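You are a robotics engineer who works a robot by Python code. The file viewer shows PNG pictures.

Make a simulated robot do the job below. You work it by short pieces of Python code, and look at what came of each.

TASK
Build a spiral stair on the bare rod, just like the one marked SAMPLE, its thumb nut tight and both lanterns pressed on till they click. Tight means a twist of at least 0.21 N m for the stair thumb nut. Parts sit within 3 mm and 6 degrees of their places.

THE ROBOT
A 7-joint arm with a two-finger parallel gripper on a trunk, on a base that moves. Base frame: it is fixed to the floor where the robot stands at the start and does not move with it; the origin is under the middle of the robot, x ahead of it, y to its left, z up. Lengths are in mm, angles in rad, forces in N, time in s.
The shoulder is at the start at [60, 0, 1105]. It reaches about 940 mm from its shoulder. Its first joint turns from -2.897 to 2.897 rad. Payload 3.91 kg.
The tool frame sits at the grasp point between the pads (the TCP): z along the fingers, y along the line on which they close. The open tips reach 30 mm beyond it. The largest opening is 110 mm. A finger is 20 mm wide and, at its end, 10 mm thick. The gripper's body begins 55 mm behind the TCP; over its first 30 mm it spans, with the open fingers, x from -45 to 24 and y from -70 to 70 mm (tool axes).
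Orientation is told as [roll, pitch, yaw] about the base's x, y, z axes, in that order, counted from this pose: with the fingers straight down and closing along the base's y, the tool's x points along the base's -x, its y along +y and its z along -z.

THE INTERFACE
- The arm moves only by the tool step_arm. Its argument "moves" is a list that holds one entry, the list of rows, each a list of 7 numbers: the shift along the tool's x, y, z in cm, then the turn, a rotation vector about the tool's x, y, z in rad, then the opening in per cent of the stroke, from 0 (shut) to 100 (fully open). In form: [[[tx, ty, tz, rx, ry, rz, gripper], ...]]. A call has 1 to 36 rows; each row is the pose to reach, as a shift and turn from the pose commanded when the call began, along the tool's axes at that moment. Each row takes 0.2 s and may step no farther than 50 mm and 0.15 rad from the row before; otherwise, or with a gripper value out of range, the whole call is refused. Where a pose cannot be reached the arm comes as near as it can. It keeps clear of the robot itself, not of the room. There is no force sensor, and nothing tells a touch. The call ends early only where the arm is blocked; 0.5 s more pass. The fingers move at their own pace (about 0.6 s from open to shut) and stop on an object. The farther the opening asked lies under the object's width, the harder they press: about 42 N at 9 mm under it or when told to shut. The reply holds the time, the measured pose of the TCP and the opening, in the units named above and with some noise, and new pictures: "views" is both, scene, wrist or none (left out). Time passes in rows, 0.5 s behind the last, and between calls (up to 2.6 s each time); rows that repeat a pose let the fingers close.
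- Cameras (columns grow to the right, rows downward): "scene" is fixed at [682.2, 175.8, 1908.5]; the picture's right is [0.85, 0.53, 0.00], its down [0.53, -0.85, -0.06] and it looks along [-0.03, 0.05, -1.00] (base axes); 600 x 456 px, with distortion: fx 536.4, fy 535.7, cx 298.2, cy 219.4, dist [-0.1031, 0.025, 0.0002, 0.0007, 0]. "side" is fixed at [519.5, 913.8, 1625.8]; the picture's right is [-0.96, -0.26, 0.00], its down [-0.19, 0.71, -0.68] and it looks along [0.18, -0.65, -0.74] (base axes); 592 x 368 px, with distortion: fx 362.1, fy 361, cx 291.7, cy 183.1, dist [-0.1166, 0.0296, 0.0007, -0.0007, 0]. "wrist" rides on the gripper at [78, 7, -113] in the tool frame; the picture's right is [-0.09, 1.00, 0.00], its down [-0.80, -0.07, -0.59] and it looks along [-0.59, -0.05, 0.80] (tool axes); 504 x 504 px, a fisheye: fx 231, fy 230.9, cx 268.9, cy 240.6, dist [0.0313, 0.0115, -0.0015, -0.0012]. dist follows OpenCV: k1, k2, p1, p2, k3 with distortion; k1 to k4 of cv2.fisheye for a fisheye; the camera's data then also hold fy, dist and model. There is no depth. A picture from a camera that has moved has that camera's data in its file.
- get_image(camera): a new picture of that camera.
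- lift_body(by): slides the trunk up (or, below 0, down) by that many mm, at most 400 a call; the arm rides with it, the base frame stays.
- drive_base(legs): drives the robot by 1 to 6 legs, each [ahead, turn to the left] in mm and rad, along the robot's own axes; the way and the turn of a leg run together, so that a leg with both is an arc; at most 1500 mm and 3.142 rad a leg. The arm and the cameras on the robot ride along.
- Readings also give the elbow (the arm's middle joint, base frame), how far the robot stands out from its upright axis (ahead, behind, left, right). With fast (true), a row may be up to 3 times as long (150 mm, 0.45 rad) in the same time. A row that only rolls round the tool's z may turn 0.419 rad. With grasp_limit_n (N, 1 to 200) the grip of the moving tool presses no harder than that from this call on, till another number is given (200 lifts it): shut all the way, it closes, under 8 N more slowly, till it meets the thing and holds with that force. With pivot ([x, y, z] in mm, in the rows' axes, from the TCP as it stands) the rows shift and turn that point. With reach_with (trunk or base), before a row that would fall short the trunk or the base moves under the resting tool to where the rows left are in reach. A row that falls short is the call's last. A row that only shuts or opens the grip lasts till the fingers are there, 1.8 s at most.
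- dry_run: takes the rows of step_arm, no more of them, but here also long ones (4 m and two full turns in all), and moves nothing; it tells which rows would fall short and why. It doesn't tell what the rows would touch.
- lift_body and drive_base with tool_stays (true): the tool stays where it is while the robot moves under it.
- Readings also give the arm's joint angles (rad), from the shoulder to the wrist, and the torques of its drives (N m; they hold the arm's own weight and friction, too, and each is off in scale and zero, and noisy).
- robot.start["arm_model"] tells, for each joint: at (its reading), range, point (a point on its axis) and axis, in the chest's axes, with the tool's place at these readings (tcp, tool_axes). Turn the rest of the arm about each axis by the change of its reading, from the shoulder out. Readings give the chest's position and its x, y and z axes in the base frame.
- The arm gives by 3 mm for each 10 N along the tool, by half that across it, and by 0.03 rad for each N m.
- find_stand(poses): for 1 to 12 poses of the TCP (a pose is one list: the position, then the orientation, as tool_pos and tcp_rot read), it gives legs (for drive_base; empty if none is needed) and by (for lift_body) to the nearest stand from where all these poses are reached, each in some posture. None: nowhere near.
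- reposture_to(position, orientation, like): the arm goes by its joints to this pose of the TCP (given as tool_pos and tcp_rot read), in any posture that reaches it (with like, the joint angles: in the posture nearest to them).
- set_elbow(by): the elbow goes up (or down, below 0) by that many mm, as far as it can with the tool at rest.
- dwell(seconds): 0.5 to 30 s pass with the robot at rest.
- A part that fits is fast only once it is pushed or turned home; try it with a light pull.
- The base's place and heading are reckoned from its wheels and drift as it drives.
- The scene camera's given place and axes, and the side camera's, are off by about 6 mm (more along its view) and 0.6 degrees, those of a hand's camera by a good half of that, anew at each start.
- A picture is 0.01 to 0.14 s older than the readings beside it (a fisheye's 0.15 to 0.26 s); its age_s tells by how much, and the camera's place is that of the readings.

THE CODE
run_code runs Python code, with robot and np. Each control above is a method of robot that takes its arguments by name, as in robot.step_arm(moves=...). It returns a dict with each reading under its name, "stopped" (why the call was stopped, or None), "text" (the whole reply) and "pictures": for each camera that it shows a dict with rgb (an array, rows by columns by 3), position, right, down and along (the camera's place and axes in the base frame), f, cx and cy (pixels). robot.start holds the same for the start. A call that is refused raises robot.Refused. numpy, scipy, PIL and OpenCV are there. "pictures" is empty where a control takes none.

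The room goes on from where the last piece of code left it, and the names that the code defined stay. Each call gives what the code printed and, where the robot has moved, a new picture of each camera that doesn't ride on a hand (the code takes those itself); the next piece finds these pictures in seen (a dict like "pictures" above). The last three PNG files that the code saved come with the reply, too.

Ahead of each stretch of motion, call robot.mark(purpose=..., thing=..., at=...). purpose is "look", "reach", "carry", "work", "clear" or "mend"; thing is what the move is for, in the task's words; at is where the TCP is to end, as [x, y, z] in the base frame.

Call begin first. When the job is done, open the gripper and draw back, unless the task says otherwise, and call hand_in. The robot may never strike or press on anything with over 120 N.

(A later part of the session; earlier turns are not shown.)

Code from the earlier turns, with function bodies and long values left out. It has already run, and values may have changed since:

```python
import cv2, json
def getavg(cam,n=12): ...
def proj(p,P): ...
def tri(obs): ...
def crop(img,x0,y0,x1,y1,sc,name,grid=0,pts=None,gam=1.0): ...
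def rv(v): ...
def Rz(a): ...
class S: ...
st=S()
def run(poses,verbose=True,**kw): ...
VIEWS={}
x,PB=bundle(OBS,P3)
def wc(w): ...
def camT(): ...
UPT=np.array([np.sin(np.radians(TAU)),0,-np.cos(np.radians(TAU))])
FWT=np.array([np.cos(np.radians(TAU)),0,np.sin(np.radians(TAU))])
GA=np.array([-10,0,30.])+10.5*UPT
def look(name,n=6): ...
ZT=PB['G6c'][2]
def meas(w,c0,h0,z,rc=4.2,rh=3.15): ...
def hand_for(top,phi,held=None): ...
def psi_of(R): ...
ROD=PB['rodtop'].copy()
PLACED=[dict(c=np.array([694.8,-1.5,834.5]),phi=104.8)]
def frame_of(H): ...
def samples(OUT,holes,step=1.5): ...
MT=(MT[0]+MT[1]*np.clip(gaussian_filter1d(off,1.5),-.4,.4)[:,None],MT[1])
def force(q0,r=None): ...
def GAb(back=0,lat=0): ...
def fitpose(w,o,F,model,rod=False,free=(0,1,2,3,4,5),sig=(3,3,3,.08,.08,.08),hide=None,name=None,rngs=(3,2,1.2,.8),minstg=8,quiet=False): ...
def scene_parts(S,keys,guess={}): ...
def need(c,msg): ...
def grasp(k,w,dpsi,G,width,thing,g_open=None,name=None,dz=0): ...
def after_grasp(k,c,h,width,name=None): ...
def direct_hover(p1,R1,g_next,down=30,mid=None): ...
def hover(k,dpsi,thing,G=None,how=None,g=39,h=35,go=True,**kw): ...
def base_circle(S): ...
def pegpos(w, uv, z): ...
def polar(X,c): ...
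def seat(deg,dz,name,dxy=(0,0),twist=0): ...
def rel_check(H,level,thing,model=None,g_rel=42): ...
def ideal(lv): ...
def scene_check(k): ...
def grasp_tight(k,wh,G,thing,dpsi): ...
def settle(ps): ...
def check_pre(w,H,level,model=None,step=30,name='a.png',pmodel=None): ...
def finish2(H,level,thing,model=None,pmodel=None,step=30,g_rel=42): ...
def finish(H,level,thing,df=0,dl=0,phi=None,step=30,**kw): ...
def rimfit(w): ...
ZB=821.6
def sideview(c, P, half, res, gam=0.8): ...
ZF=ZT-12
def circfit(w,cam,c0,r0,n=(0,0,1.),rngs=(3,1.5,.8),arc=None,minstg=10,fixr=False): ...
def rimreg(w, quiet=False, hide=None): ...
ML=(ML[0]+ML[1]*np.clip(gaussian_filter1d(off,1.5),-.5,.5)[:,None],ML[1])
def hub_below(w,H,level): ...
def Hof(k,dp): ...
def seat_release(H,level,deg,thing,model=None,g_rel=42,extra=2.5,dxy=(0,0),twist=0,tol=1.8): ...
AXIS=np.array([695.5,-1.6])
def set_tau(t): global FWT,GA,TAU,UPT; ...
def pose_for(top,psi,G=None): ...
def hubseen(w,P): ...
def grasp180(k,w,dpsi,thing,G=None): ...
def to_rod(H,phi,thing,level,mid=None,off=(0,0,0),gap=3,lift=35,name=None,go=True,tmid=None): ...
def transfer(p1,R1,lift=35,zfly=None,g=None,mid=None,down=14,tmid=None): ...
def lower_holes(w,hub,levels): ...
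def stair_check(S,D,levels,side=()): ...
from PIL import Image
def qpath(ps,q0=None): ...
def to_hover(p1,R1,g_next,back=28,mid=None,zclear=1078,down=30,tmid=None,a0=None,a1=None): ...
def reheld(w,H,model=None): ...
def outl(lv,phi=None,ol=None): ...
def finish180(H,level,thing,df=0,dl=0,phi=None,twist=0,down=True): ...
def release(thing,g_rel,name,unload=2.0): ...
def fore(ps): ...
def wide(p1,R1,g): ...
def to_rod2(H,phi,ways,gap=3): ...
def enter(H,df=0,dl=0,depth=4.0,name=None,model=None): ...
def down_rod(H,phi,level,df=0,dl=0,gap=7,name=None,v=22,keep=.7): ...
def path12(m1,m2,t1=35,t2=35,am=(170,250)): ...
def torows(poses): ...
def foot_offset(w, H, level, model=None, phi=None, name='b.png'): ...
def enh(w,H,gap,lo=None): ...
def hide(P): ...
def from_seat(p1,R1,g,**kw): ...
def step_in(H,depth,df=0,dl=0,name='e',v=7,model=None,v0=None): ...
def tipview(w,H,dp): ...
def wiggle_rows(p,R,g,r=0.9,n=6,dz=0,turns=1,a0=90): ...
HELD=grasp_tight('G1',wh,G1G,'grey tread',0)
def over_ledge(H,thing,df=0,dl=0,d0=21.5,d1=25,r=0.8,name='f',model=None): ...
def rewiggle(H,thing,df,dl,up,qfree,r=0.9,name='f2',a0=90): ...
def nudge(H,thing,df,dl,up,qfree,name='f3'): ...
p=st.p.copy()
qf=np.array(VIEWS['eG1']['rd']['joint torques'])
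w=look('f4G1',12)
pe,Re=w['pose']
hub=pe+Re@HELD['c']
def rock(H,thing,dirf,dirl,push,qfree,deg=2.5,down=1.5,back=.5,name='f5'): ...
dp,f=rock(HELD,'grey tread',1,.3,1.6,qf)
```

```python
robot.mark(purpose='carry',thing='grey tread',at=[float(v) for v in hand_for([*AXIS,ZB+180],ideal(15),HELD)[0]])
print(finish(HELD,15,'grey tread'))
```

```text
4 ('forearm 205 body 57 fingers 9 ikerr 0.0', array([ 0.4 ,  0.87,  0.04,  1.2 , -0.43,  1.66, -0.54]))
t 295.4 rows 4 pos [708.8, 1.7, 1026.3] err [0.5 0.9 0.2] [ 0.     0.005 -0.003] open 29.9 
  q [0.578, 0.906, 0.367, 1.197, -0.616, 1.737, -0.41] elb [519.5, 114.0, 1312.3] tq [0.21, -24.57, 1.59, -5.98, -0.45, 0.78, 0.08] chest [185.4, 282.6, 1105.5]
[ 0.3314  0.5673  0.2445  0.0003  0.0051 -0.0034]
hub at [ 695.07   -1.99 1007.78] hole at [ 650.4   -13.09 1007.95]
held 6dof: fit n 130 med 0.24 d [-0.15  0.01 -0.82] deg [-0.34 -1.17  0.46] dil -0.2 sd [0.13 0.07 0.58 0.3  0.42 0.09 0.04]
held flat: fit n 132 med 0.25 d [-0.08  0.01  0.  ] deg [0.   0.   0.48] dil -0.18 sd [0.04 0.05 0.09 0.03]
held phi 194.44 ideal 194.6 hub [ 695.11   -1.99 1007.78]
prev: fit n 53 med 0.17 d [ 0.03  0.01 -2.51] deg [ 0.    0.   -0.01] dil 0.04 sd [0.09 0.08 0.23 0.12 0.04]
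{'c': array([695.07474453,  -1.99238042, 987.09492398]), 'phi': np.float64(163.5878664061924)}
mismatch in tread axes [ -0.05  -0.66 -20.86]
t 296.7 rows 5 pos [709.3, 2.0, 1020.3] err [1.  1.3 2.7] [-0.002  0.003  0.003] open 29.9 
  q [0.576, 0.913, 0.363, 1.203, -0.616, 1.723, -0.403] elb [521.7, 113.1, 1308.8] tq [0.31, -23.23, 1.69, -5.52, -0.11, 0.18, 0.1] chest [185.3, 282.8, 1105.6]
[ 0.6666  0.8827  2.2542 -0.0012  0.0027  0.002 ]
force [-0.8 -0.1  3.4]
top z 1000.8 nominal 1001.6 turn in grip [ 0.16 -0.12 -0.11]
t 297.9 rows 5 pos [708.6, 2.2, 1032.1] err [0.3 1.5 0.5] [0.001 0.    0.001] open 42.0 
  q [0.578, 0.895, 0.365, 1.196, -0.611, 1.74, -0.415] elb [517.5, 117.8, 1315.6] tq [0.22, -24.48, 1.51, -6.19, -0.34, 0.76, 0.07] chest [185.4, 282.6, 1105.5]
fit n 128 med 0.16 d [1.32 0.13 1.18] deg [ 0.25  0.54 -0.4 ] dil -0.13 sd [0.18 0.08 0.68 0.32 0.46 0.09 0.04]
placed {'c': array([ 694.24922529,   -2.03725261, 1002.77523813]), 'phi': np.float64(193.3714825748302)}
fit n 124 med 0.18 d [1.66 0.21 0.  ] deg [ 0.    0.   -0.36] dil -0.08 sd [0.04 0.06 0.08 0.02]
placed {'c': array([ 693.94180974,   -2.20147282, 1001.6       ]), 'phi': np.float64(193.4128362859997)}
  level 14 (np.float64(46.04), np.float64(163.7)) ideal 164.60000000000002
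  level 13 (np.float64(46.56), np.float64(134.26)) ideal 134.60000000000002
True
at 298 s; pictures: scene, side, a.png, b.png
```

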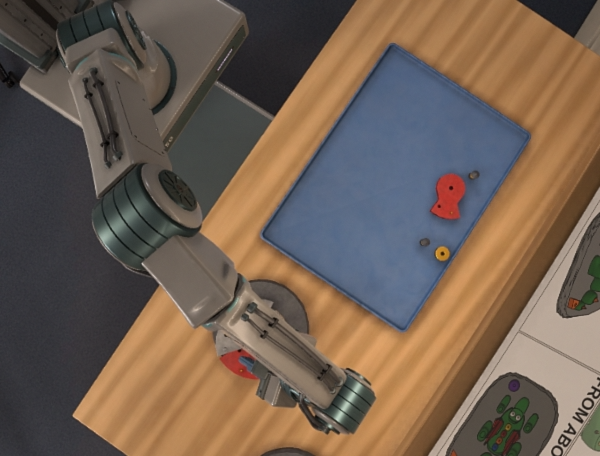

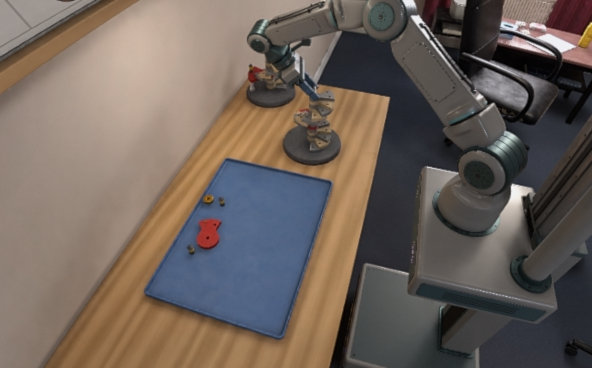

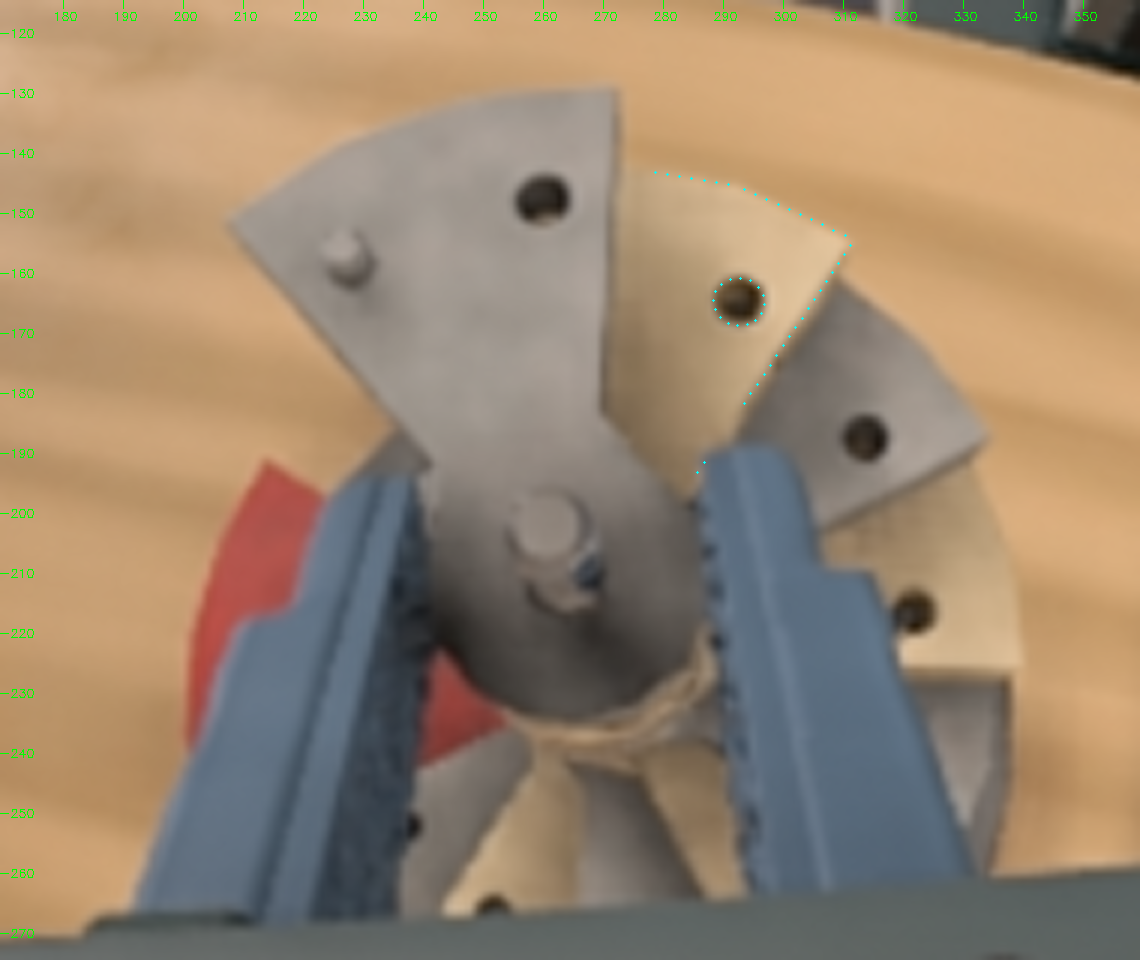

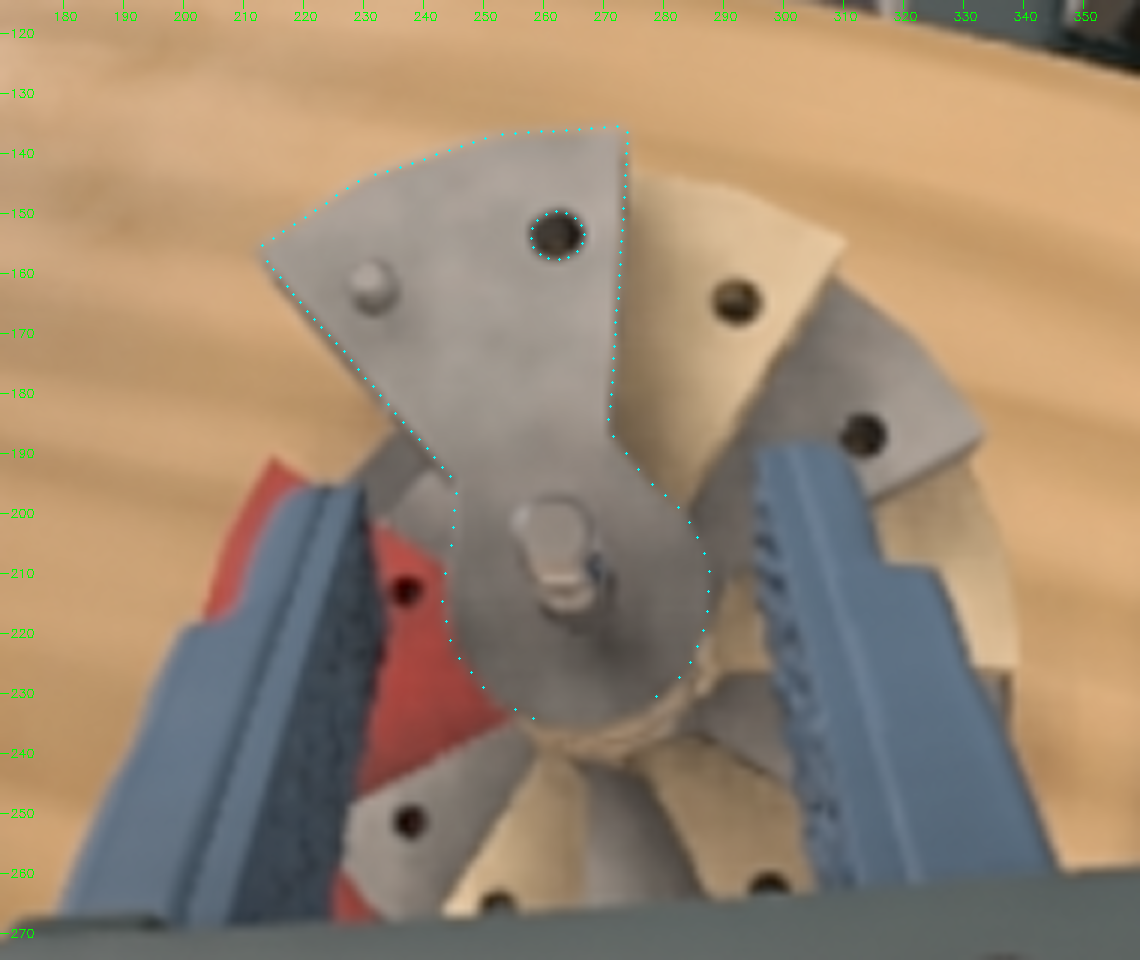

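```python
scene_check('R');set_tau(35)
ps=hover('R',15,'red top plate',how=to_hover,g=67,h=40,back=20,zclear=1082,go=False);print(np.c_[np.array([p for p,_,_ in ps]),fore(ps),qpath(ps)[:,5]*100].round(0)[::2])
wh=hover('R',15,'red top plate',how=to_hover,g=67,h=40,back=20,zclear=1082)
S_=getavg('scene',4);D_=getavg('side',4);stair_check(S_,D_,range(7,16))
wh=look('hR',16);crop(wh['f32'],130,100,400,290,4,'c.png',20,proj(wc(wh),[PB['Rc'],PB['Rh'],PB['Rpin']]),gam=.8);
print(MT[0].shape,ML[0].shape)
```

```text
scene R [0.2 0.3 0. ] 45.9 0.3
18 every row is in reach ('forearm 230 body 86 fingers 21 ikerr 0.0', array([-0.47,  1.16,  0.01,  1.04, -0.66,  1.18, -1.02]))
[[ 718.    3. 1056.  230.  845.   35. 1213.  177.]
 [ 747.   65. 1079.  287.  863.  119. 1239.  172.]
 [ 771.  141. 1076.  343.  866.  220. 1240.  161.]
 [ 796.  217. 1060.  400.  864.  315. 1227.  152.]
 [ 820.  291. 1026.  446.  860.  402. 1194.  142.]
 [ 842.  360.  979.  481.  855.  477. 1147.  132.]
 [ 863.  427.  930.  507.  849.  544. 1098.  125.]
 [ 874.  459.  886.  516.  847.  574. 1054.  119.]
 [ 874.  459.  878.  515.  847.  574. 1046.  118.]]
18 every row is in reach ('forearm 230 body 86 fingers 21 ikerr 0.0', array([-0.47,  1.16,  0.01,  1.04, -0.66,  1.18, -1.02]))
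t 301.9 rows 18 pos [874.0, 461.6, 877.8] err [0.4 2.3 0.7] [ 0.    -0.001  0.006] open 67.0 
  q [-0.216, 1.23, 0.557, 1.035, -1.148, 1.395, -0.848] elb [605.5, 375.3, 1202.1] tq [0.8, -28.03, 2.83, -5.07, -0.62, 0.4, 0.07] chest [185.5, 282.9, 1105.9]
7 [0.1 0.1] [45.28, 315.5] ideal 314.6 
8 [-0.5  0.3] [45.15, 345.82] ideal 344.6 
9 [-0.8  0.3] [45.44, 16.17] ideal 14.6 
10 [-1.   0.6] [46.2, 46.68] ideal 44.6 
11 [-1.   0.1] [46.51, 76.13] ideal 74.6 
12 [-1.   0.1] [47.07, 105.54] ideal 104.6 
13 [-1.  0.] [47.2, 134.78] ideal 134.6 
14 [-0.6  0.5] [46.82, 163.27] ideal 164.6 
15 [-0.7  0.8] [46.18, 192.42] ideal 194.6 
(151, 3) (167, 3)
at 302 s; pictures: scene, side, c.png
```

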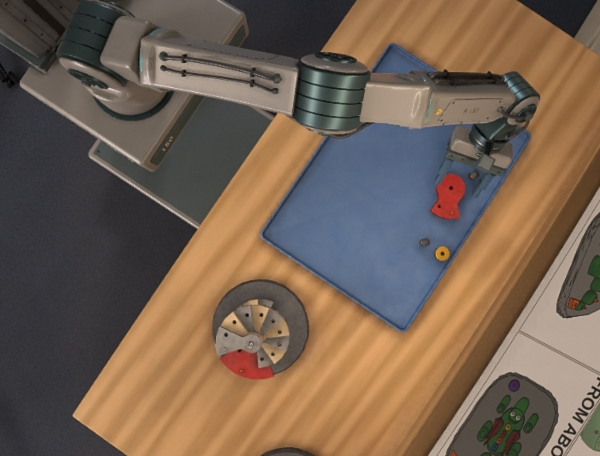

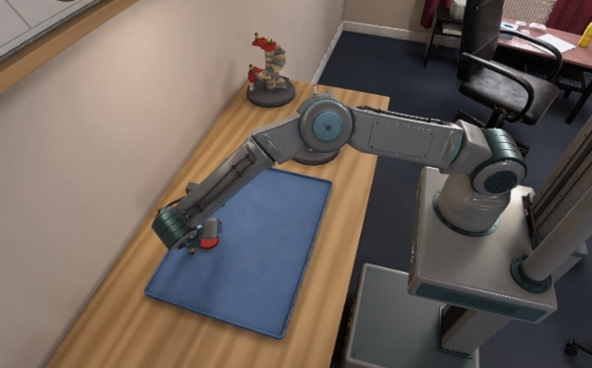

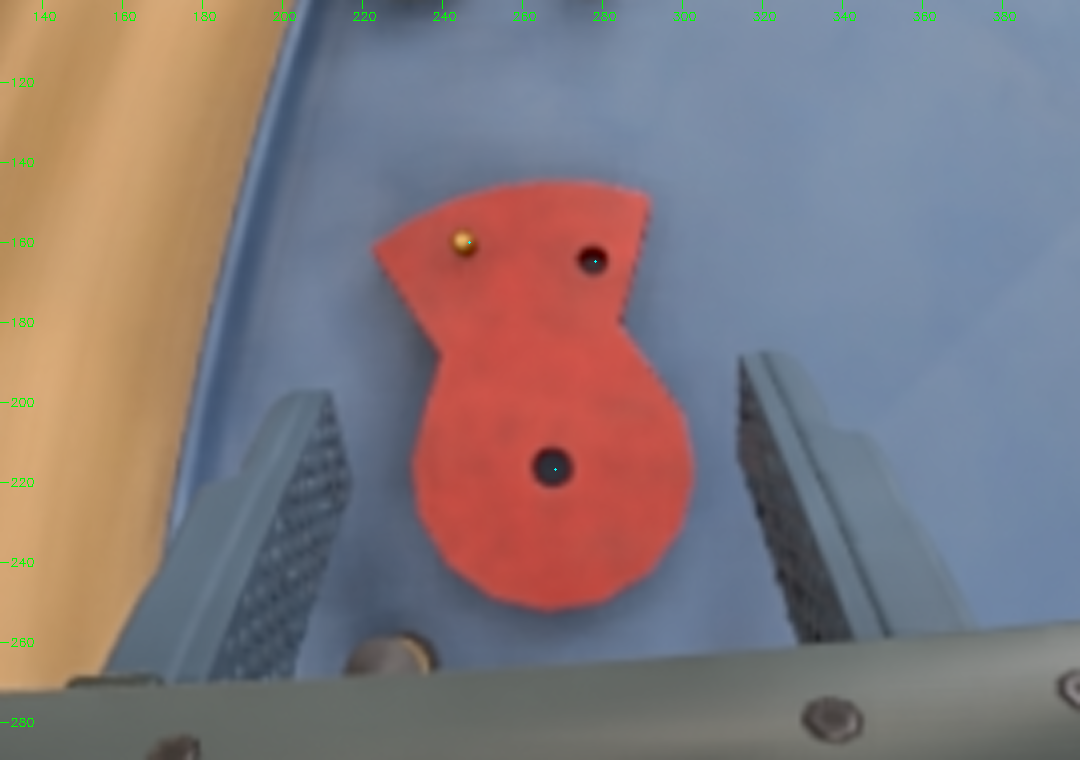

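```python
c,h,d,a=meas(wh,PB['Rc'],PB['Rh'],ZT);print(c,h,d,a)
res=.2;xs=np.arange(-40,75,res);ys=np.arange(-40,60,res);X,Y=np.meshgrid(xs,ys)
P=np.stack([X.ravel(),Y.ravel(),0*X.ravel()],1)@Rz(a).T+c;uv=proj(wc(wh),P).astype(np.float32)
I=cv2.remap(wh['f32'],uv[:,0].reshape(X.shape),uv[:,1].reshape(X.shape),cv2.INTER_CUBIC)
red=I[...,0]-I[...,2];m=(red>(np.median(red[red>60])-35)/2).astype(np.uint8)
cs,_=cv2.findContours(m,cv2.RETR_EXTERNAL,cv2.CHAIN_APPROX_NONE);cn=max(cs,key=len);ap=cv2.approxPolyDP(cn,1.6,True)[:,0]
OUTR=np.c_[xs[ap[:,0]],ys[ap[:,1]]]
ar=np.sum(OUTR[:,0]*np.roll(OUTR[:,1],-1)-OUTR[:,1]*np.roll(OUTR[:,0],-1))
if ar<0: OUTR=OUTR[::-1]
print(np.c_[OUTR,np.hypot(*OUTR.T),np.degrees(np.arctan2(OUTR[:,1],OUTR[:,0]))].round(1))
MR=samples(OUTR,[(0,0,4.3),(45.9,0,3.25)])
for al in range(0,34,3):
    n=np.array([-np.sin(np.radians(al)),np.cos(np.radians(al))]);Q=np.c_[xs[cn[:,0,0]],ys[cn[:,0,1]]];Q=Q[np.abs(Q@[n[1],-n[0]])<14];s=Q@n;print(al,s.min().round(1),s.max().round(1),end=' | ')
J=np.clip(I,0,255).astype(np.uint8).copy();cv2.polylines(J,[ap.reshape(-1,1,2)],True,(0,255,255),1);Image.fromarray(cv2.resize(J[::-1],None,fx=1.6,fy=1.6)).save('a.png')
```

```text
[876.32043198 449.03433502 817.36708569] [874.79611738 403.24706685 817.36708569] 45.81263429881345 -91.90674291318794
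[[  -6.8  -28.8   29.6 -103.3]
 [   4.8  -29.    29.4  -80.6]
 [  10.4  -27.2   29.1  -69.1]
 [  16.6  -24.4   29.5  -55.8]
 [  27.6  -13.2   30.6  -25.6]
 [  33.    -8.4   34.1  -14.3]
 [  36.8   -8.2   37.7  -12.6]
 [  58.6   -9.8   59.4   -9.5]
 [  61.    -9.6   61.8   -8.9]
 [  62.2   -9.    62.8   -8.2]
 [  63.2   -6.8   63.6   -6.1]
 [  63.6    4.    63.7    3.6]
 [  61.8   15.    63.6   13.6]
 [  59.8   20.4   63.2   18.8]
 [  59.2   23.6   63.7   21.7]
 [  53.6   34.4   63.7   32.7]
 [  47.    43.    63.7   42.5]
 [  42.6   47.4   63.7   48.1]
 [  41.2   48.2   63.4   49.5]
 [  39.    47.2   61.2   50.4]
 [  19.6   28.8   34.8   55.8]
 [  16.    28.4   32.6   60.6]
 [   6.2   29.4   30.    78.1]
 [  -1.4   29.6   29.6   92.7]
 [  -6.2   29.2   29.9  102. ]
 [ -15.2   26.    30.1  120.3]
 [ -24.4   17.8   30.2  143.9]
 [ -29.2    7.6   30.2  165.4]
 [ -29.8   -4.    30.1 -172.4]
 [ -25.4  -16.    30.  -147.8]
 [ -17.6  -24.    29.8 -126.3]]
0 -29.2 29.6 | 3 -29.3 29.8 | 6 -29.4 29.9 | 9 -29.4 30.0 | 12 -29.4 29.9 | 15 -29.3 29.8 | 18 -29.2 29.7 | 21 -29.1 29.9 | 24 -29.2 30.0 | 27 -29.4 30.1 | 30 -29.4 30.1 | 33 -29.5 30.1 |
at 302 s; pictures: a.png
```

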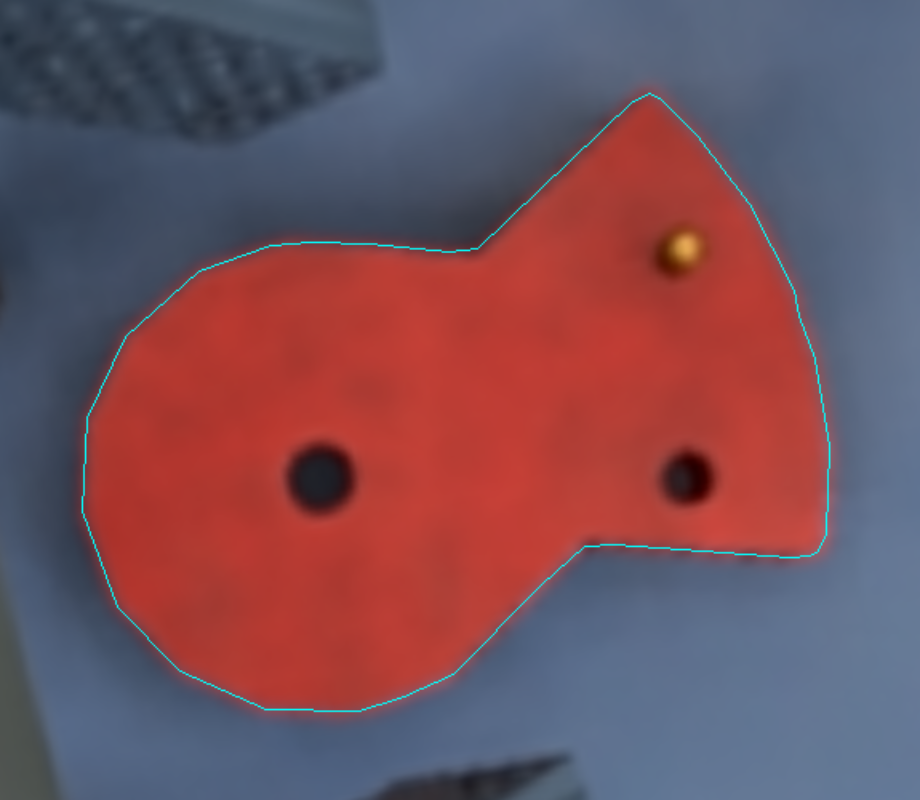

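```python
def around(n,P,sz=26,sc=9,pts=None,grid=10):
    v=VIEWS[n];c=wc(v);u,vv=proj(c,P)[0].round().astype(int);x0=int(np.clip(u-sz,0,504-2*sz));y0=int(np.clip(vv-sz,0,504-2*sz))
    im=crop(v['f32'],x0,y0,x0+2*sz,y0+2*sz,sc,None,grid,None if pts is None else proj(c,pts),gam=.7);cv2.putText(im,'%s %.0f'%(n,np.linalg.norm(P-c['position'])),(5,im.shape[0]-8),0,.6,(255,255,0),2);return im
def best(P,k=8):
    o=[]
    for n,v in VIEWS.items():
        c=wc(v);d=P-c['position'];u=proj(c,P)[0]
        if d@c['along']>0 and 10<u[0]<494 and 10<u[1]<250: o.append((np.linalg.norm(d),n))
    return [n for _,n in sorted(o)[:k]]
L2=np.array([900.3,495.2,820]);L1=np.array([886,323.6,820]);print(best(L2,12),best(L1,12))
ims=[around(n,L2,24,7) for n in best(L2,4)]+[around(n,L1,24,7) for n in best(L1,4)]
Image.fromarray(np.vstack([np.hstack(ims[:4]),np.hstack(ims[4:])])).save('a.png')
```

```text
['gT1', 'gL', 'hT1', 'hL', 'gG3', 'gT4', 'gT2', 'hG3', 'hT4', 'hT2', 'gT3', 'gG2'] ['gG8', 'hG8', 'gP', 'hR', 'gT5', 'hP', 'hT5', 'w5', 'gT1', 'gT2', 'hT1', 'hT2']
at 302 s; pictures: a.png
```

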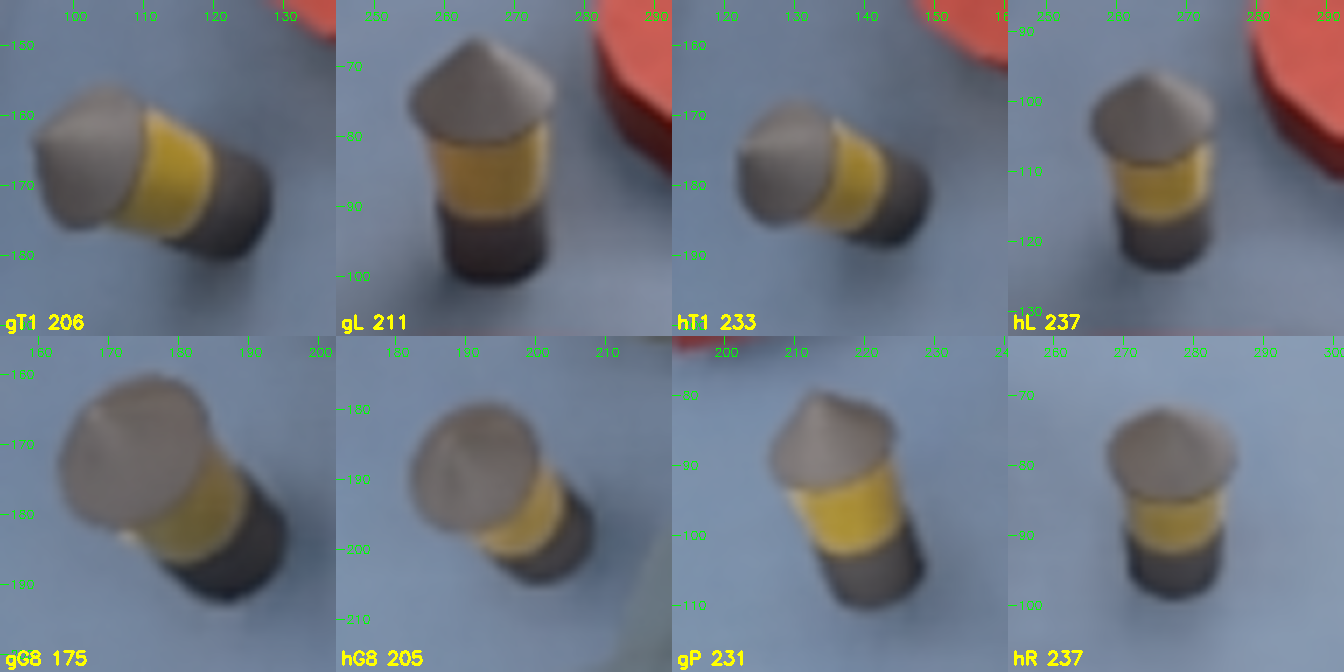

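```python
A2,e=tri([(wc(VIEWS[n]),np.array(u)) for n,u in (('gT1',(94.0,164.3)),('gL',(264.5,65.6)),('hT1',(122,175.8)),('hL',(265,95.6)))]);print(A2,e)
A1,e=tri([(wc(VIEWS[n]),np.array(u)) for n,u in (('gG8',(167.3,165.3)),('gP',(213.3,79.2)),('hR',(275,71.8)),('hG8',(186.8,183.5)))]);print(A1,e)
def lmodel(xy,z0,r=7,h1=12,h2=26,rc=8,ht=36):
    t=np.linspace(0,2*np.pi,28,endpoint=False);ring=lambda r,z:np.c_[xy[0]+r*np.cos(t),xy[1]+r*np.sin(t),np.full(len(t),z0+z)]
    return np.r_[ring(r,0),ring(r,h1),ring(rc,h2),[[*xy[:2],z0+ht]]]
ims=[around(n,L2,24,7,lmodel(A2,ZF)) for n in best(L2,4)]+[around(n,L1,24,7,lmodel(A1,ZF)) for n in best(L1,4)]
Image.fromarray(np.vstack([np.hstack(ims[:4]),np.hstack(ims[4:])])).save('a.png')
```

```text
[901.34987928 497.71220736 842.24224594] [0.43, 0.45, 0.5, 0.46]
[887.79984297 324.05961439 840.64971275] [0.87, 0.3, 1.0, 0.76]
at 302 s; pictures: a.png
```

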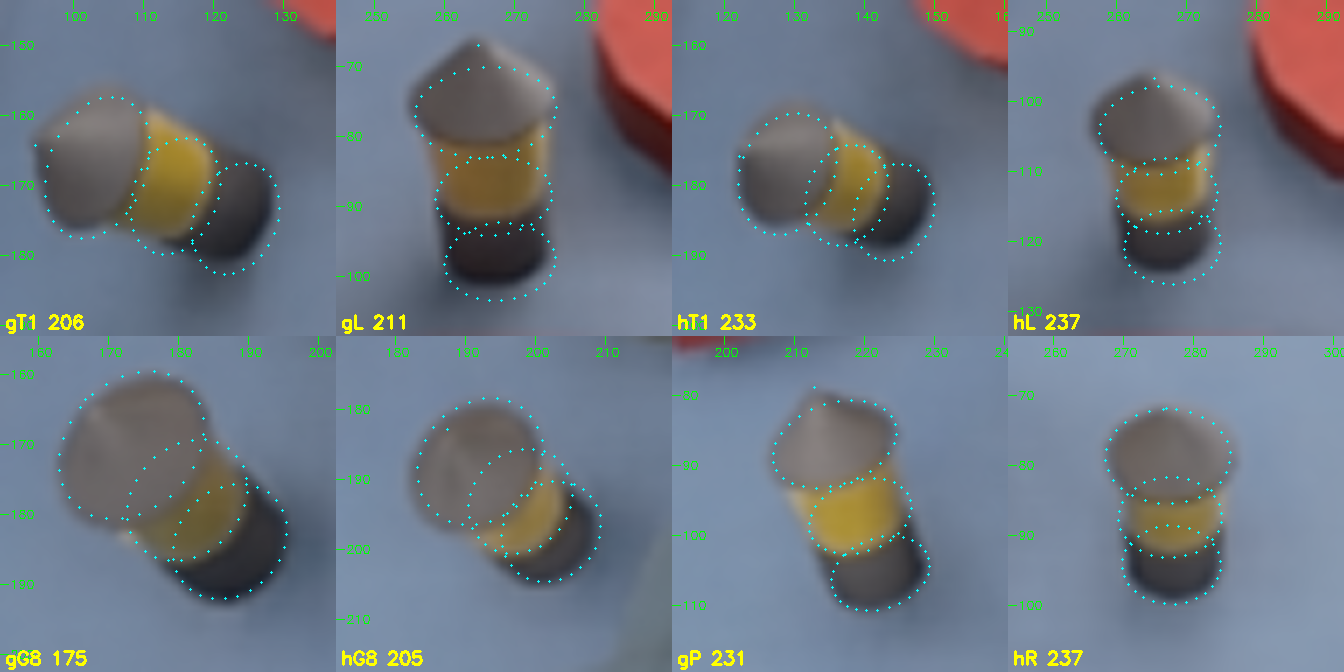

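```python
LAN={'1':np.array([887.7,324.0]),'2':np.array([901.5,496.8])}
set_tau(30)
HELD=grasp('R',wh,21,GA,59,'red top plate');HELD['out']=OUTR
w=VIEWS['gR'];o,F=frame_of(HELD);fitpose(w,o,F,MR);crop(w['f32'],150,100,380,285,5,'b.png',10,proj(camT(),MR[0]@F.T+o),gam=.8)
ps=to_rod(HELD,224.0,'red top plate',16,go=False,lift=50);print(np.c_[np.array([p for p,_,_ in ps]),fore(ps),[psi_of(R) for _,R,_ in ps],qpath(ps)[:,5]*100].round(0)[::2])
```

```text
seen [876.32 449.03 817.37] 45.81 -91.91
t 303.8 rows 7 pos [874.3, 456.7, 836.3] err [ 1.2  0.9 -0.7] [-0.006  0.003 -0.004] open 57.7 
  q [-0.157, 1.26, 0.595, 1.107, -1.197, 1.264, -0.885] elb [609.8, 355.3, 1190.5] tq [0.19, -27.02, 3.32, -5.17, -0.54, 0.33, 0.09] chest [186.4, 282.8, 1103.5]
plane from scale -19.65 from arm -19.86
expected [  7.53   0.04 -19.86] [ 50.34 -16.26 -20.08] held [  7.56  -0.25 -19.76] [ 50.42 -16.76 -19.76] corner z 0.87
fit n 150 med 0.19 d [ 0.07 -0.27  1.16] deg [-0.7   0.03  0.12] dil -0.1 sd [0.05 0.05 0.19 0.31 0.24 0.06 0.03]
18 every row is in reach ('forearm 238 body 88 fingers 24 ikerr 0.0', array([ 0.31,  0.52, -0.04,  1.66, -0.58,  1.08, -1.19]))
[[ 873.  456.  855.  445.  840.  553. 1032.  289.  122.]
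 [ 862.  426.  915.  460.  833.  525. 1093.  286.  118.]
 [ 838.  364.  975.  461.  820.  465. 1152.  280.  115.]
 [ 813.  300. 1033.  446.  806.  403. 1211.  274.  116.]
 [ 785.  228. 1078.  410.  791.  331. 1256.  267.  118.]
 [ 754.  147. 1098.  355.  773.  248. 1276.  259.  117.]
 [ 721.   63. 1095.  294.  755.  160. 1273.  251.  113.]
 [ 699.    5. 1078.  247.  742.   98. 1256.  245.  109.]
 [ 699.    5. 1069.  239.  742.   98. 1247.  245.  108.]]
at 304 s; pictures: scene, side, b.png
```

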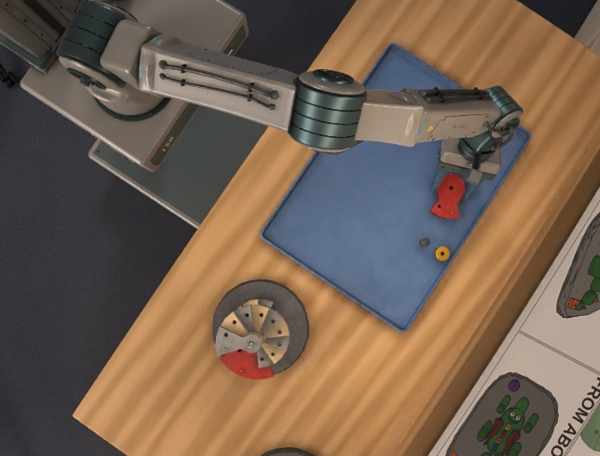

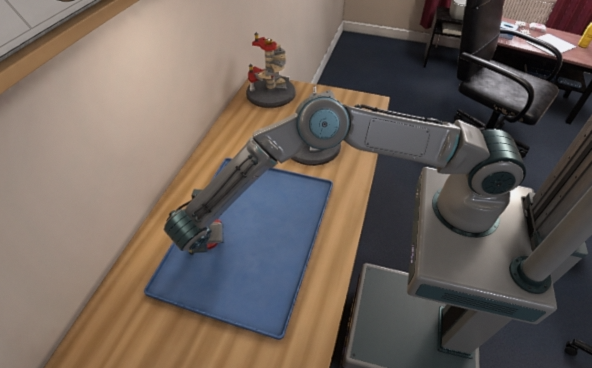

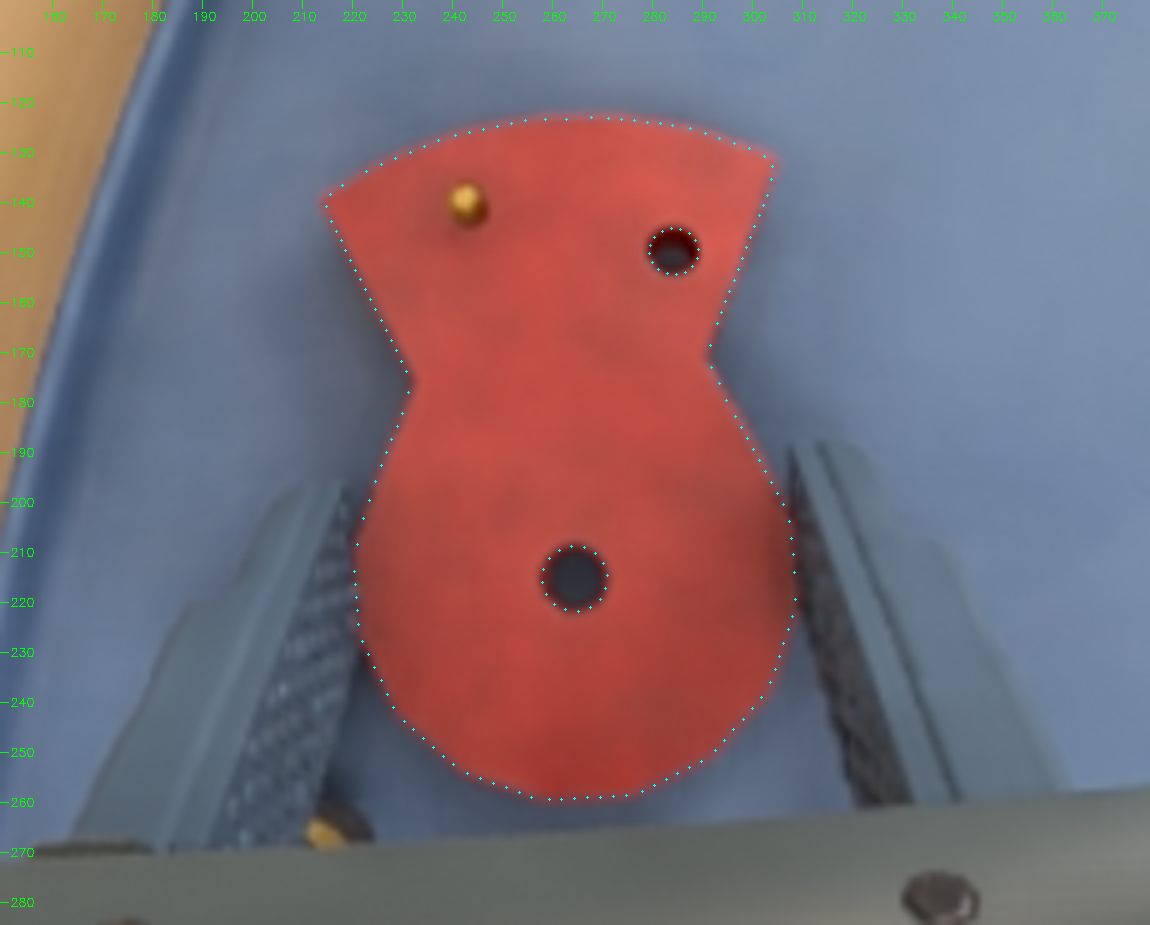

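```python
PLACED[-1]=dict(c=np.array([*AXIS,ZB+180]),phi=193.3)
w=to_rod(HELD,223.8,'red top plate',16,lift=50)
```

```text
18 every row is in reach ('forearm 238 body 88 fingers 24 ikerr 0.0', array([ 0.31,  0.52, -0.04,  1.66, -0.58,  1.08, -1.19]))
t 307.7 rows 18 pos [699.2, 6.5, 1069.1] err [0.3 1.4 0.5] [ 0.001  0.001 -0.002] open 57.7 
  q [0.726, 0.574, 0.543, 1.663, -0.857, 1.243, -0.983] elb [432.7, 137.0, 1406.0] tq [0.11, -19.59, 1.71, -6.23, -0.67, 0.35, 0.13] chest [184.5, 283.3, 1103.8]
[-0.2443  1.0589  0.3118  0.0015 -0.     -0.003 ]
hub at [ 695.3    -0.79 1049.09] axis by pose: fwd 0.65 left 0.53
at 308 s; pictures: scene, side, a.png
```

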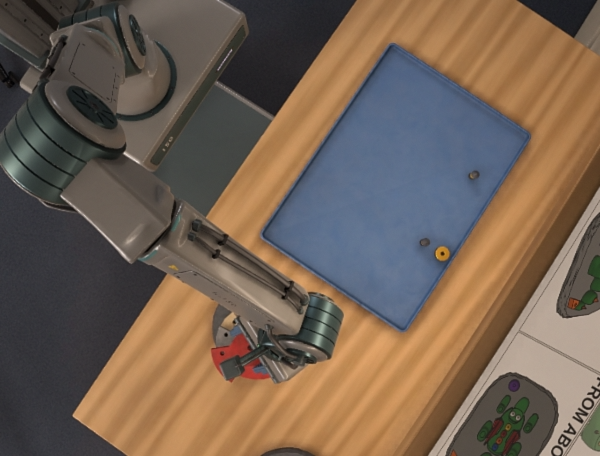

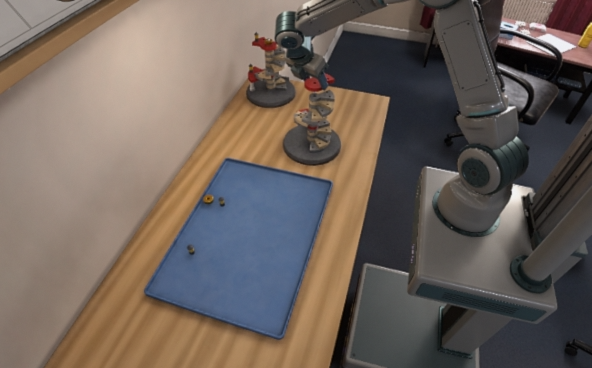

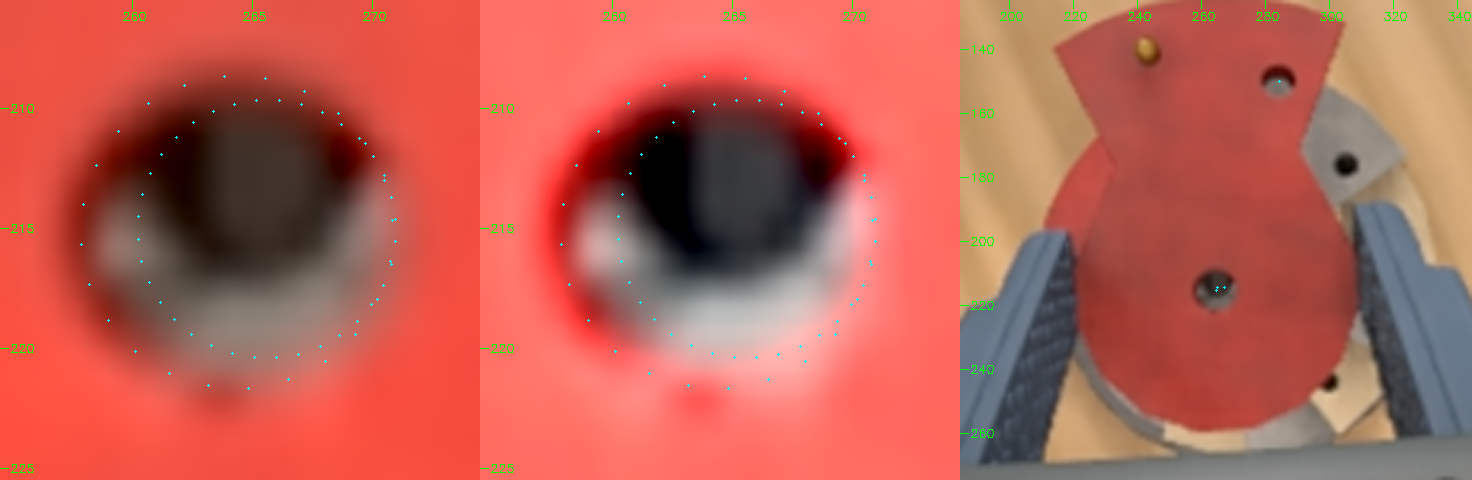

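```python
w=step_in(HELD,17,df=0.9,dl=0.3,v0=5,model=MR)
```

```text
t 309.2 rows 6 pos [698.0, 6.7, 1047.0] err [-0.8  2.5 -0.8] [ 0.001  0.001 -0.002] open 57.7 
  q [0.716, 0.602, 0.525, 1.684, -0.878, 1.206, -0.951] elb [440.7, 135.2, 1400.7] tq [0.08, -20.0, 2.15, -6.51, -0.59, 0.3, 0.09] chest [184.4, 283.3, 1103.8]
devs [-0.5179  1.4418 -1.0861  0.0016 -0.0002 -0.0025] force [-0.3 -0.5 -0.7] hub [ 694.99   -1.4  1027.21] depth 18.9
fit n 136 med 0.13 d [ 0.07 -0.36  0.5 ] deg [0.23 0.58 0.38] dil -0.06 sd [0.06 0.04 0.17 0.32 0.25 0.06 0.03]
at 309 s; pictures: scene, side, a.png
```

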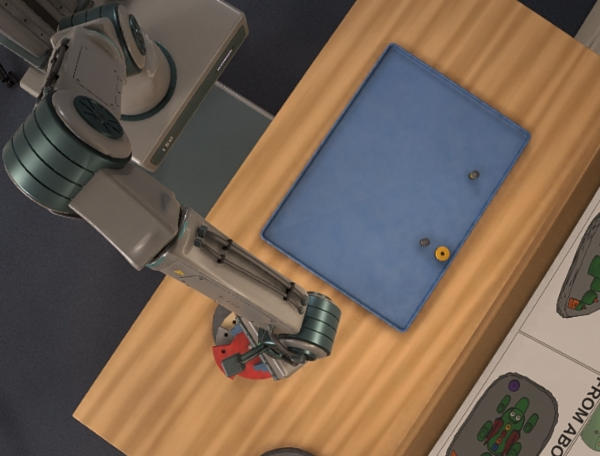

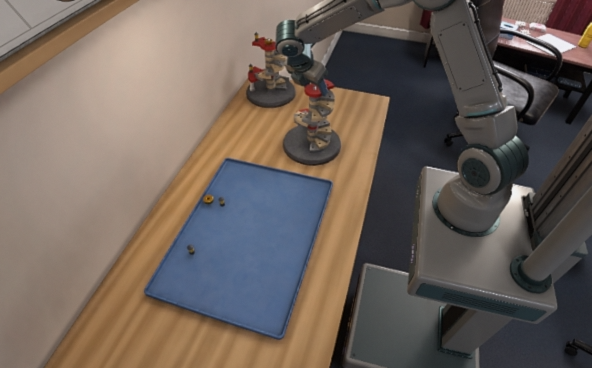

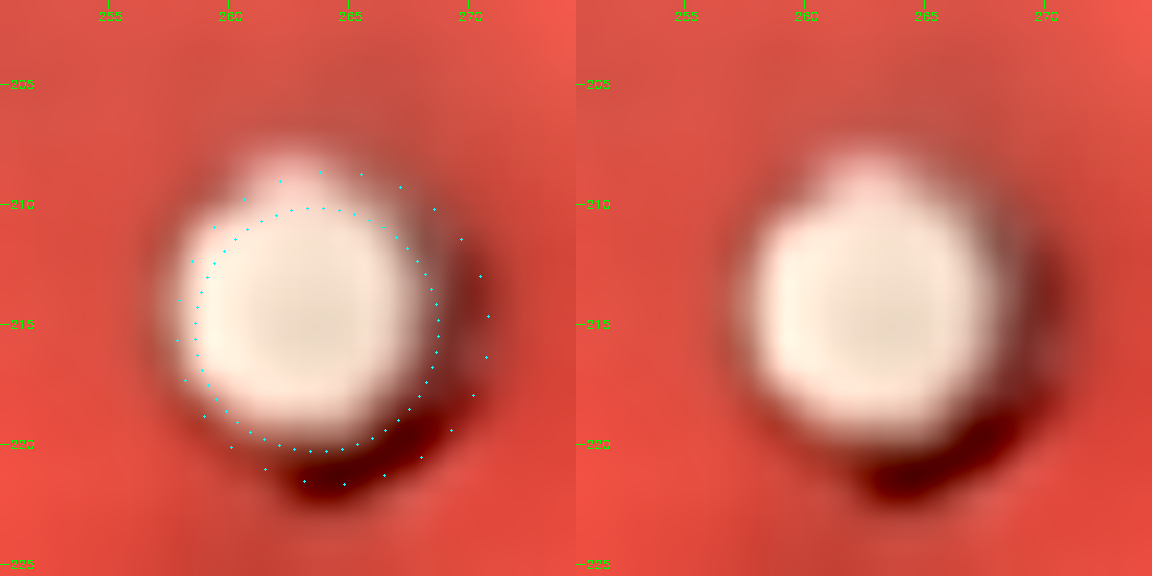

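```python
def rock2(H,thing,dirf,dirl,push,qfree,pre,deg=2.5,down=2.0,back=.5,name='f5'):
    f=st.R@FWT;l=st.R@[0,-1,0];d=dirf*f+dirl*l;d/=np.linalg.norm(d);ax=np.cross(d,[0,0,1.]);c=st.p+st.R@(H['c']-12*UPT)
    def P(a,s,z): Q=rv(ax*np.radians(a));return (c+Q@(st.p-c)+s*d+[0,0,z],Q@st.R,st.g)
    ps=[P(deg*.6,0,-pre*.5),P(deg,push*.1,-pre*.9),P(deg,push*.4,-pre),P(deg,push*.75,-pre),P(deg,push,-pre),P(deg*.5,push,-pre-down/2),P(0,push*back,-pre-down)]
    robot.mark(purpose='work',thing=thing,at=[float(v) for v in ps[-1][0]]);run(ps)
    w=look(name+H['k'],12);pe,Re=w['pose'];hub=pe+Re@H['c'];dp=ROD[2]+12-hub[2];F_=force(qfree)
    print('devs',w['devs'][:3].mean(0).round(4),'force',F_.round(1),'hub',hub.round(2),'depth %.1f'%dp);tipview(w,H,dp);return dp,F_
qf=np.array(VIEWS['eR']['rd']['joint torques'])
dp,f=rock2(HELD,'red top plate',.65,.75,2.0,qf,pre=5.5,back=.4)
w=VIEWS['f5R'];o,F=frame_of(HELD);fitpose(w,o,F,MR,rod=True);pe,Re=w['pose'];lower_holes(w,pe+Re@o,(13,14,15))
crop(w['f32'],170,100,370,275,5,'b.png',10,gam=.8);
```

```text
t 310.9 rows 7 pos [698.0, 6.0, 1045.2] err [-1.2  2.5  4.9] [-0.009  0.004 -0.002] open 57.7 
  q [0.707, 0.609, 0.518, 1.682, -0.888, 1.208, -0.942] elb [441.8, 134.2, 1400.4] tq [-0.04, -14.05, 1.24, -4.27, 0.13, -0.69, 0.09] chest [185.1, 284.3, 1105.8]
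devs [-0.2411  1.8649  5.4736 -0.0089  0.0039 -0.002 ] force [-1.4  1.1 11.1] hub [ 695.43   -1.95 1024.73] depth 21.4
fit n 134 med 0.16 d [ 0.09 -0.38  0.6 ] deg [0.32 0.77 0.36] dil -0.06 sd [0.06 0.05 0.17 0.36 0.26 0.06 0.03]
  level 15 [46.65, 193.79] ideal 194.6 size [2.  2.1]
at 311 s; pictures: scene, side, a.png, b.png
```

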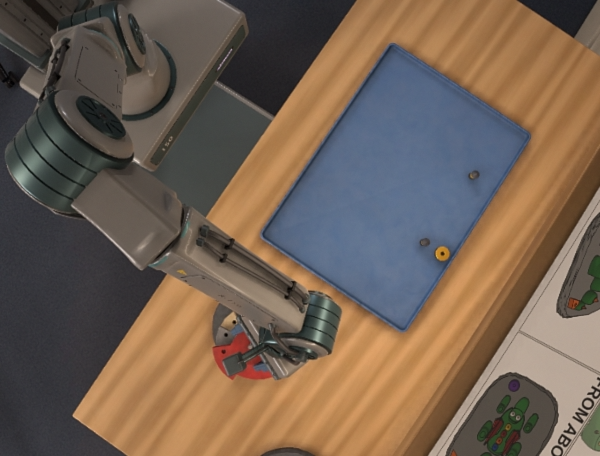

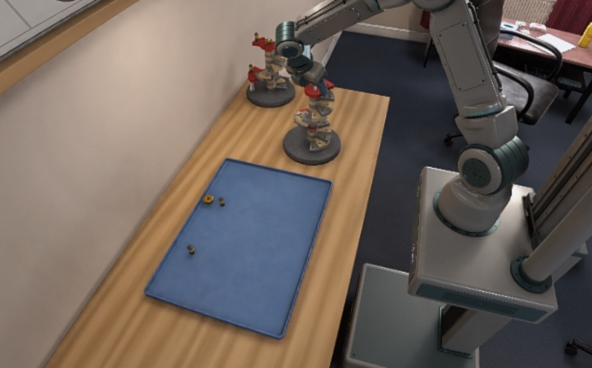

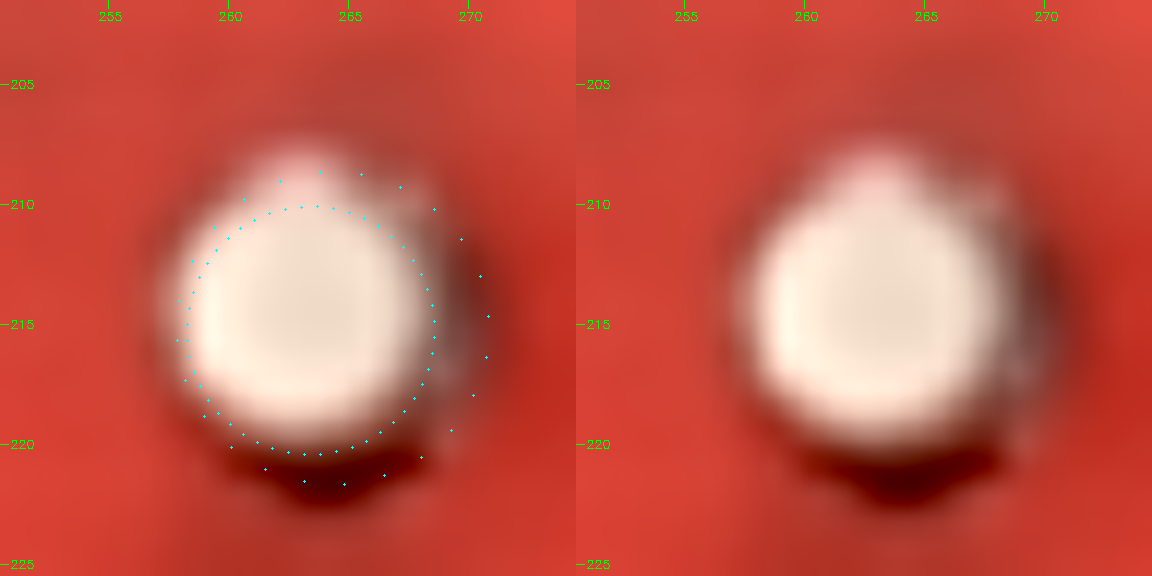

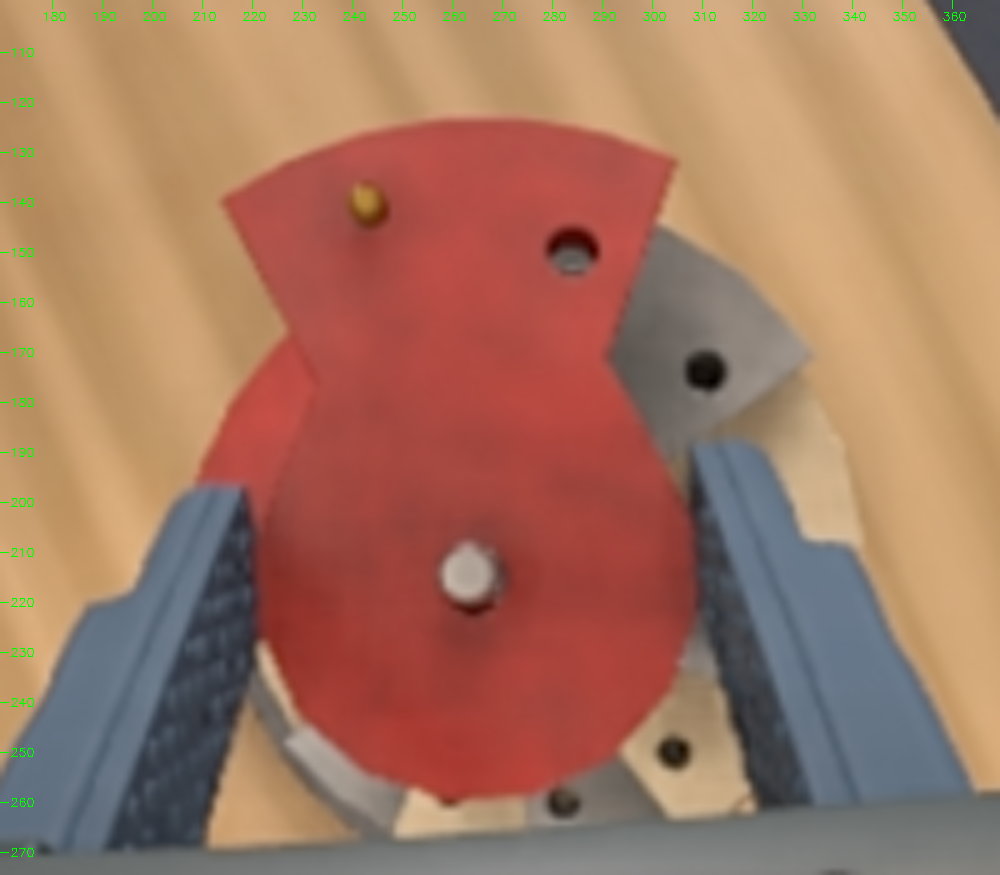

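```python
dp,f=rock2(HELD,'red top plate',.9,.45,2.0,qf,pre=-2.2,down=2.6,back=.4,name='f6')
w=VIEWS['f6R'];pe,Re=w['pose'];lower_holes(w,pe+Re@o,(13,14,15))
```

```text
t 312.5 rows 7 pos [698.1, 4.2, 1039.5] err [-1.1  1.5 -0.4] [ 0.001 -0.001 -0.005] open 57.7 
  q [0.71, 0.613, 0.515, 1.688, -0.883, 1.192, -0.941] elb [442.3, 133.6, 1396.5] tq [0.79, -19.53, 1.55, -6.41, -1.09, -0.19, 0.14] chest [185.4, 284.0, 1105.7]
devs [-0.68    1.6608  0.2705  0.0016 -0.0017 -0.0041] force [-1.7  2.7  2.5] hub [ 695.21   -2.81 1020.29] depth 25.9
  level 15 [45.81, 193.18] ideal 194.6 size [2.  2.2]
at 313 s; pictures: scene, side, a.png
```

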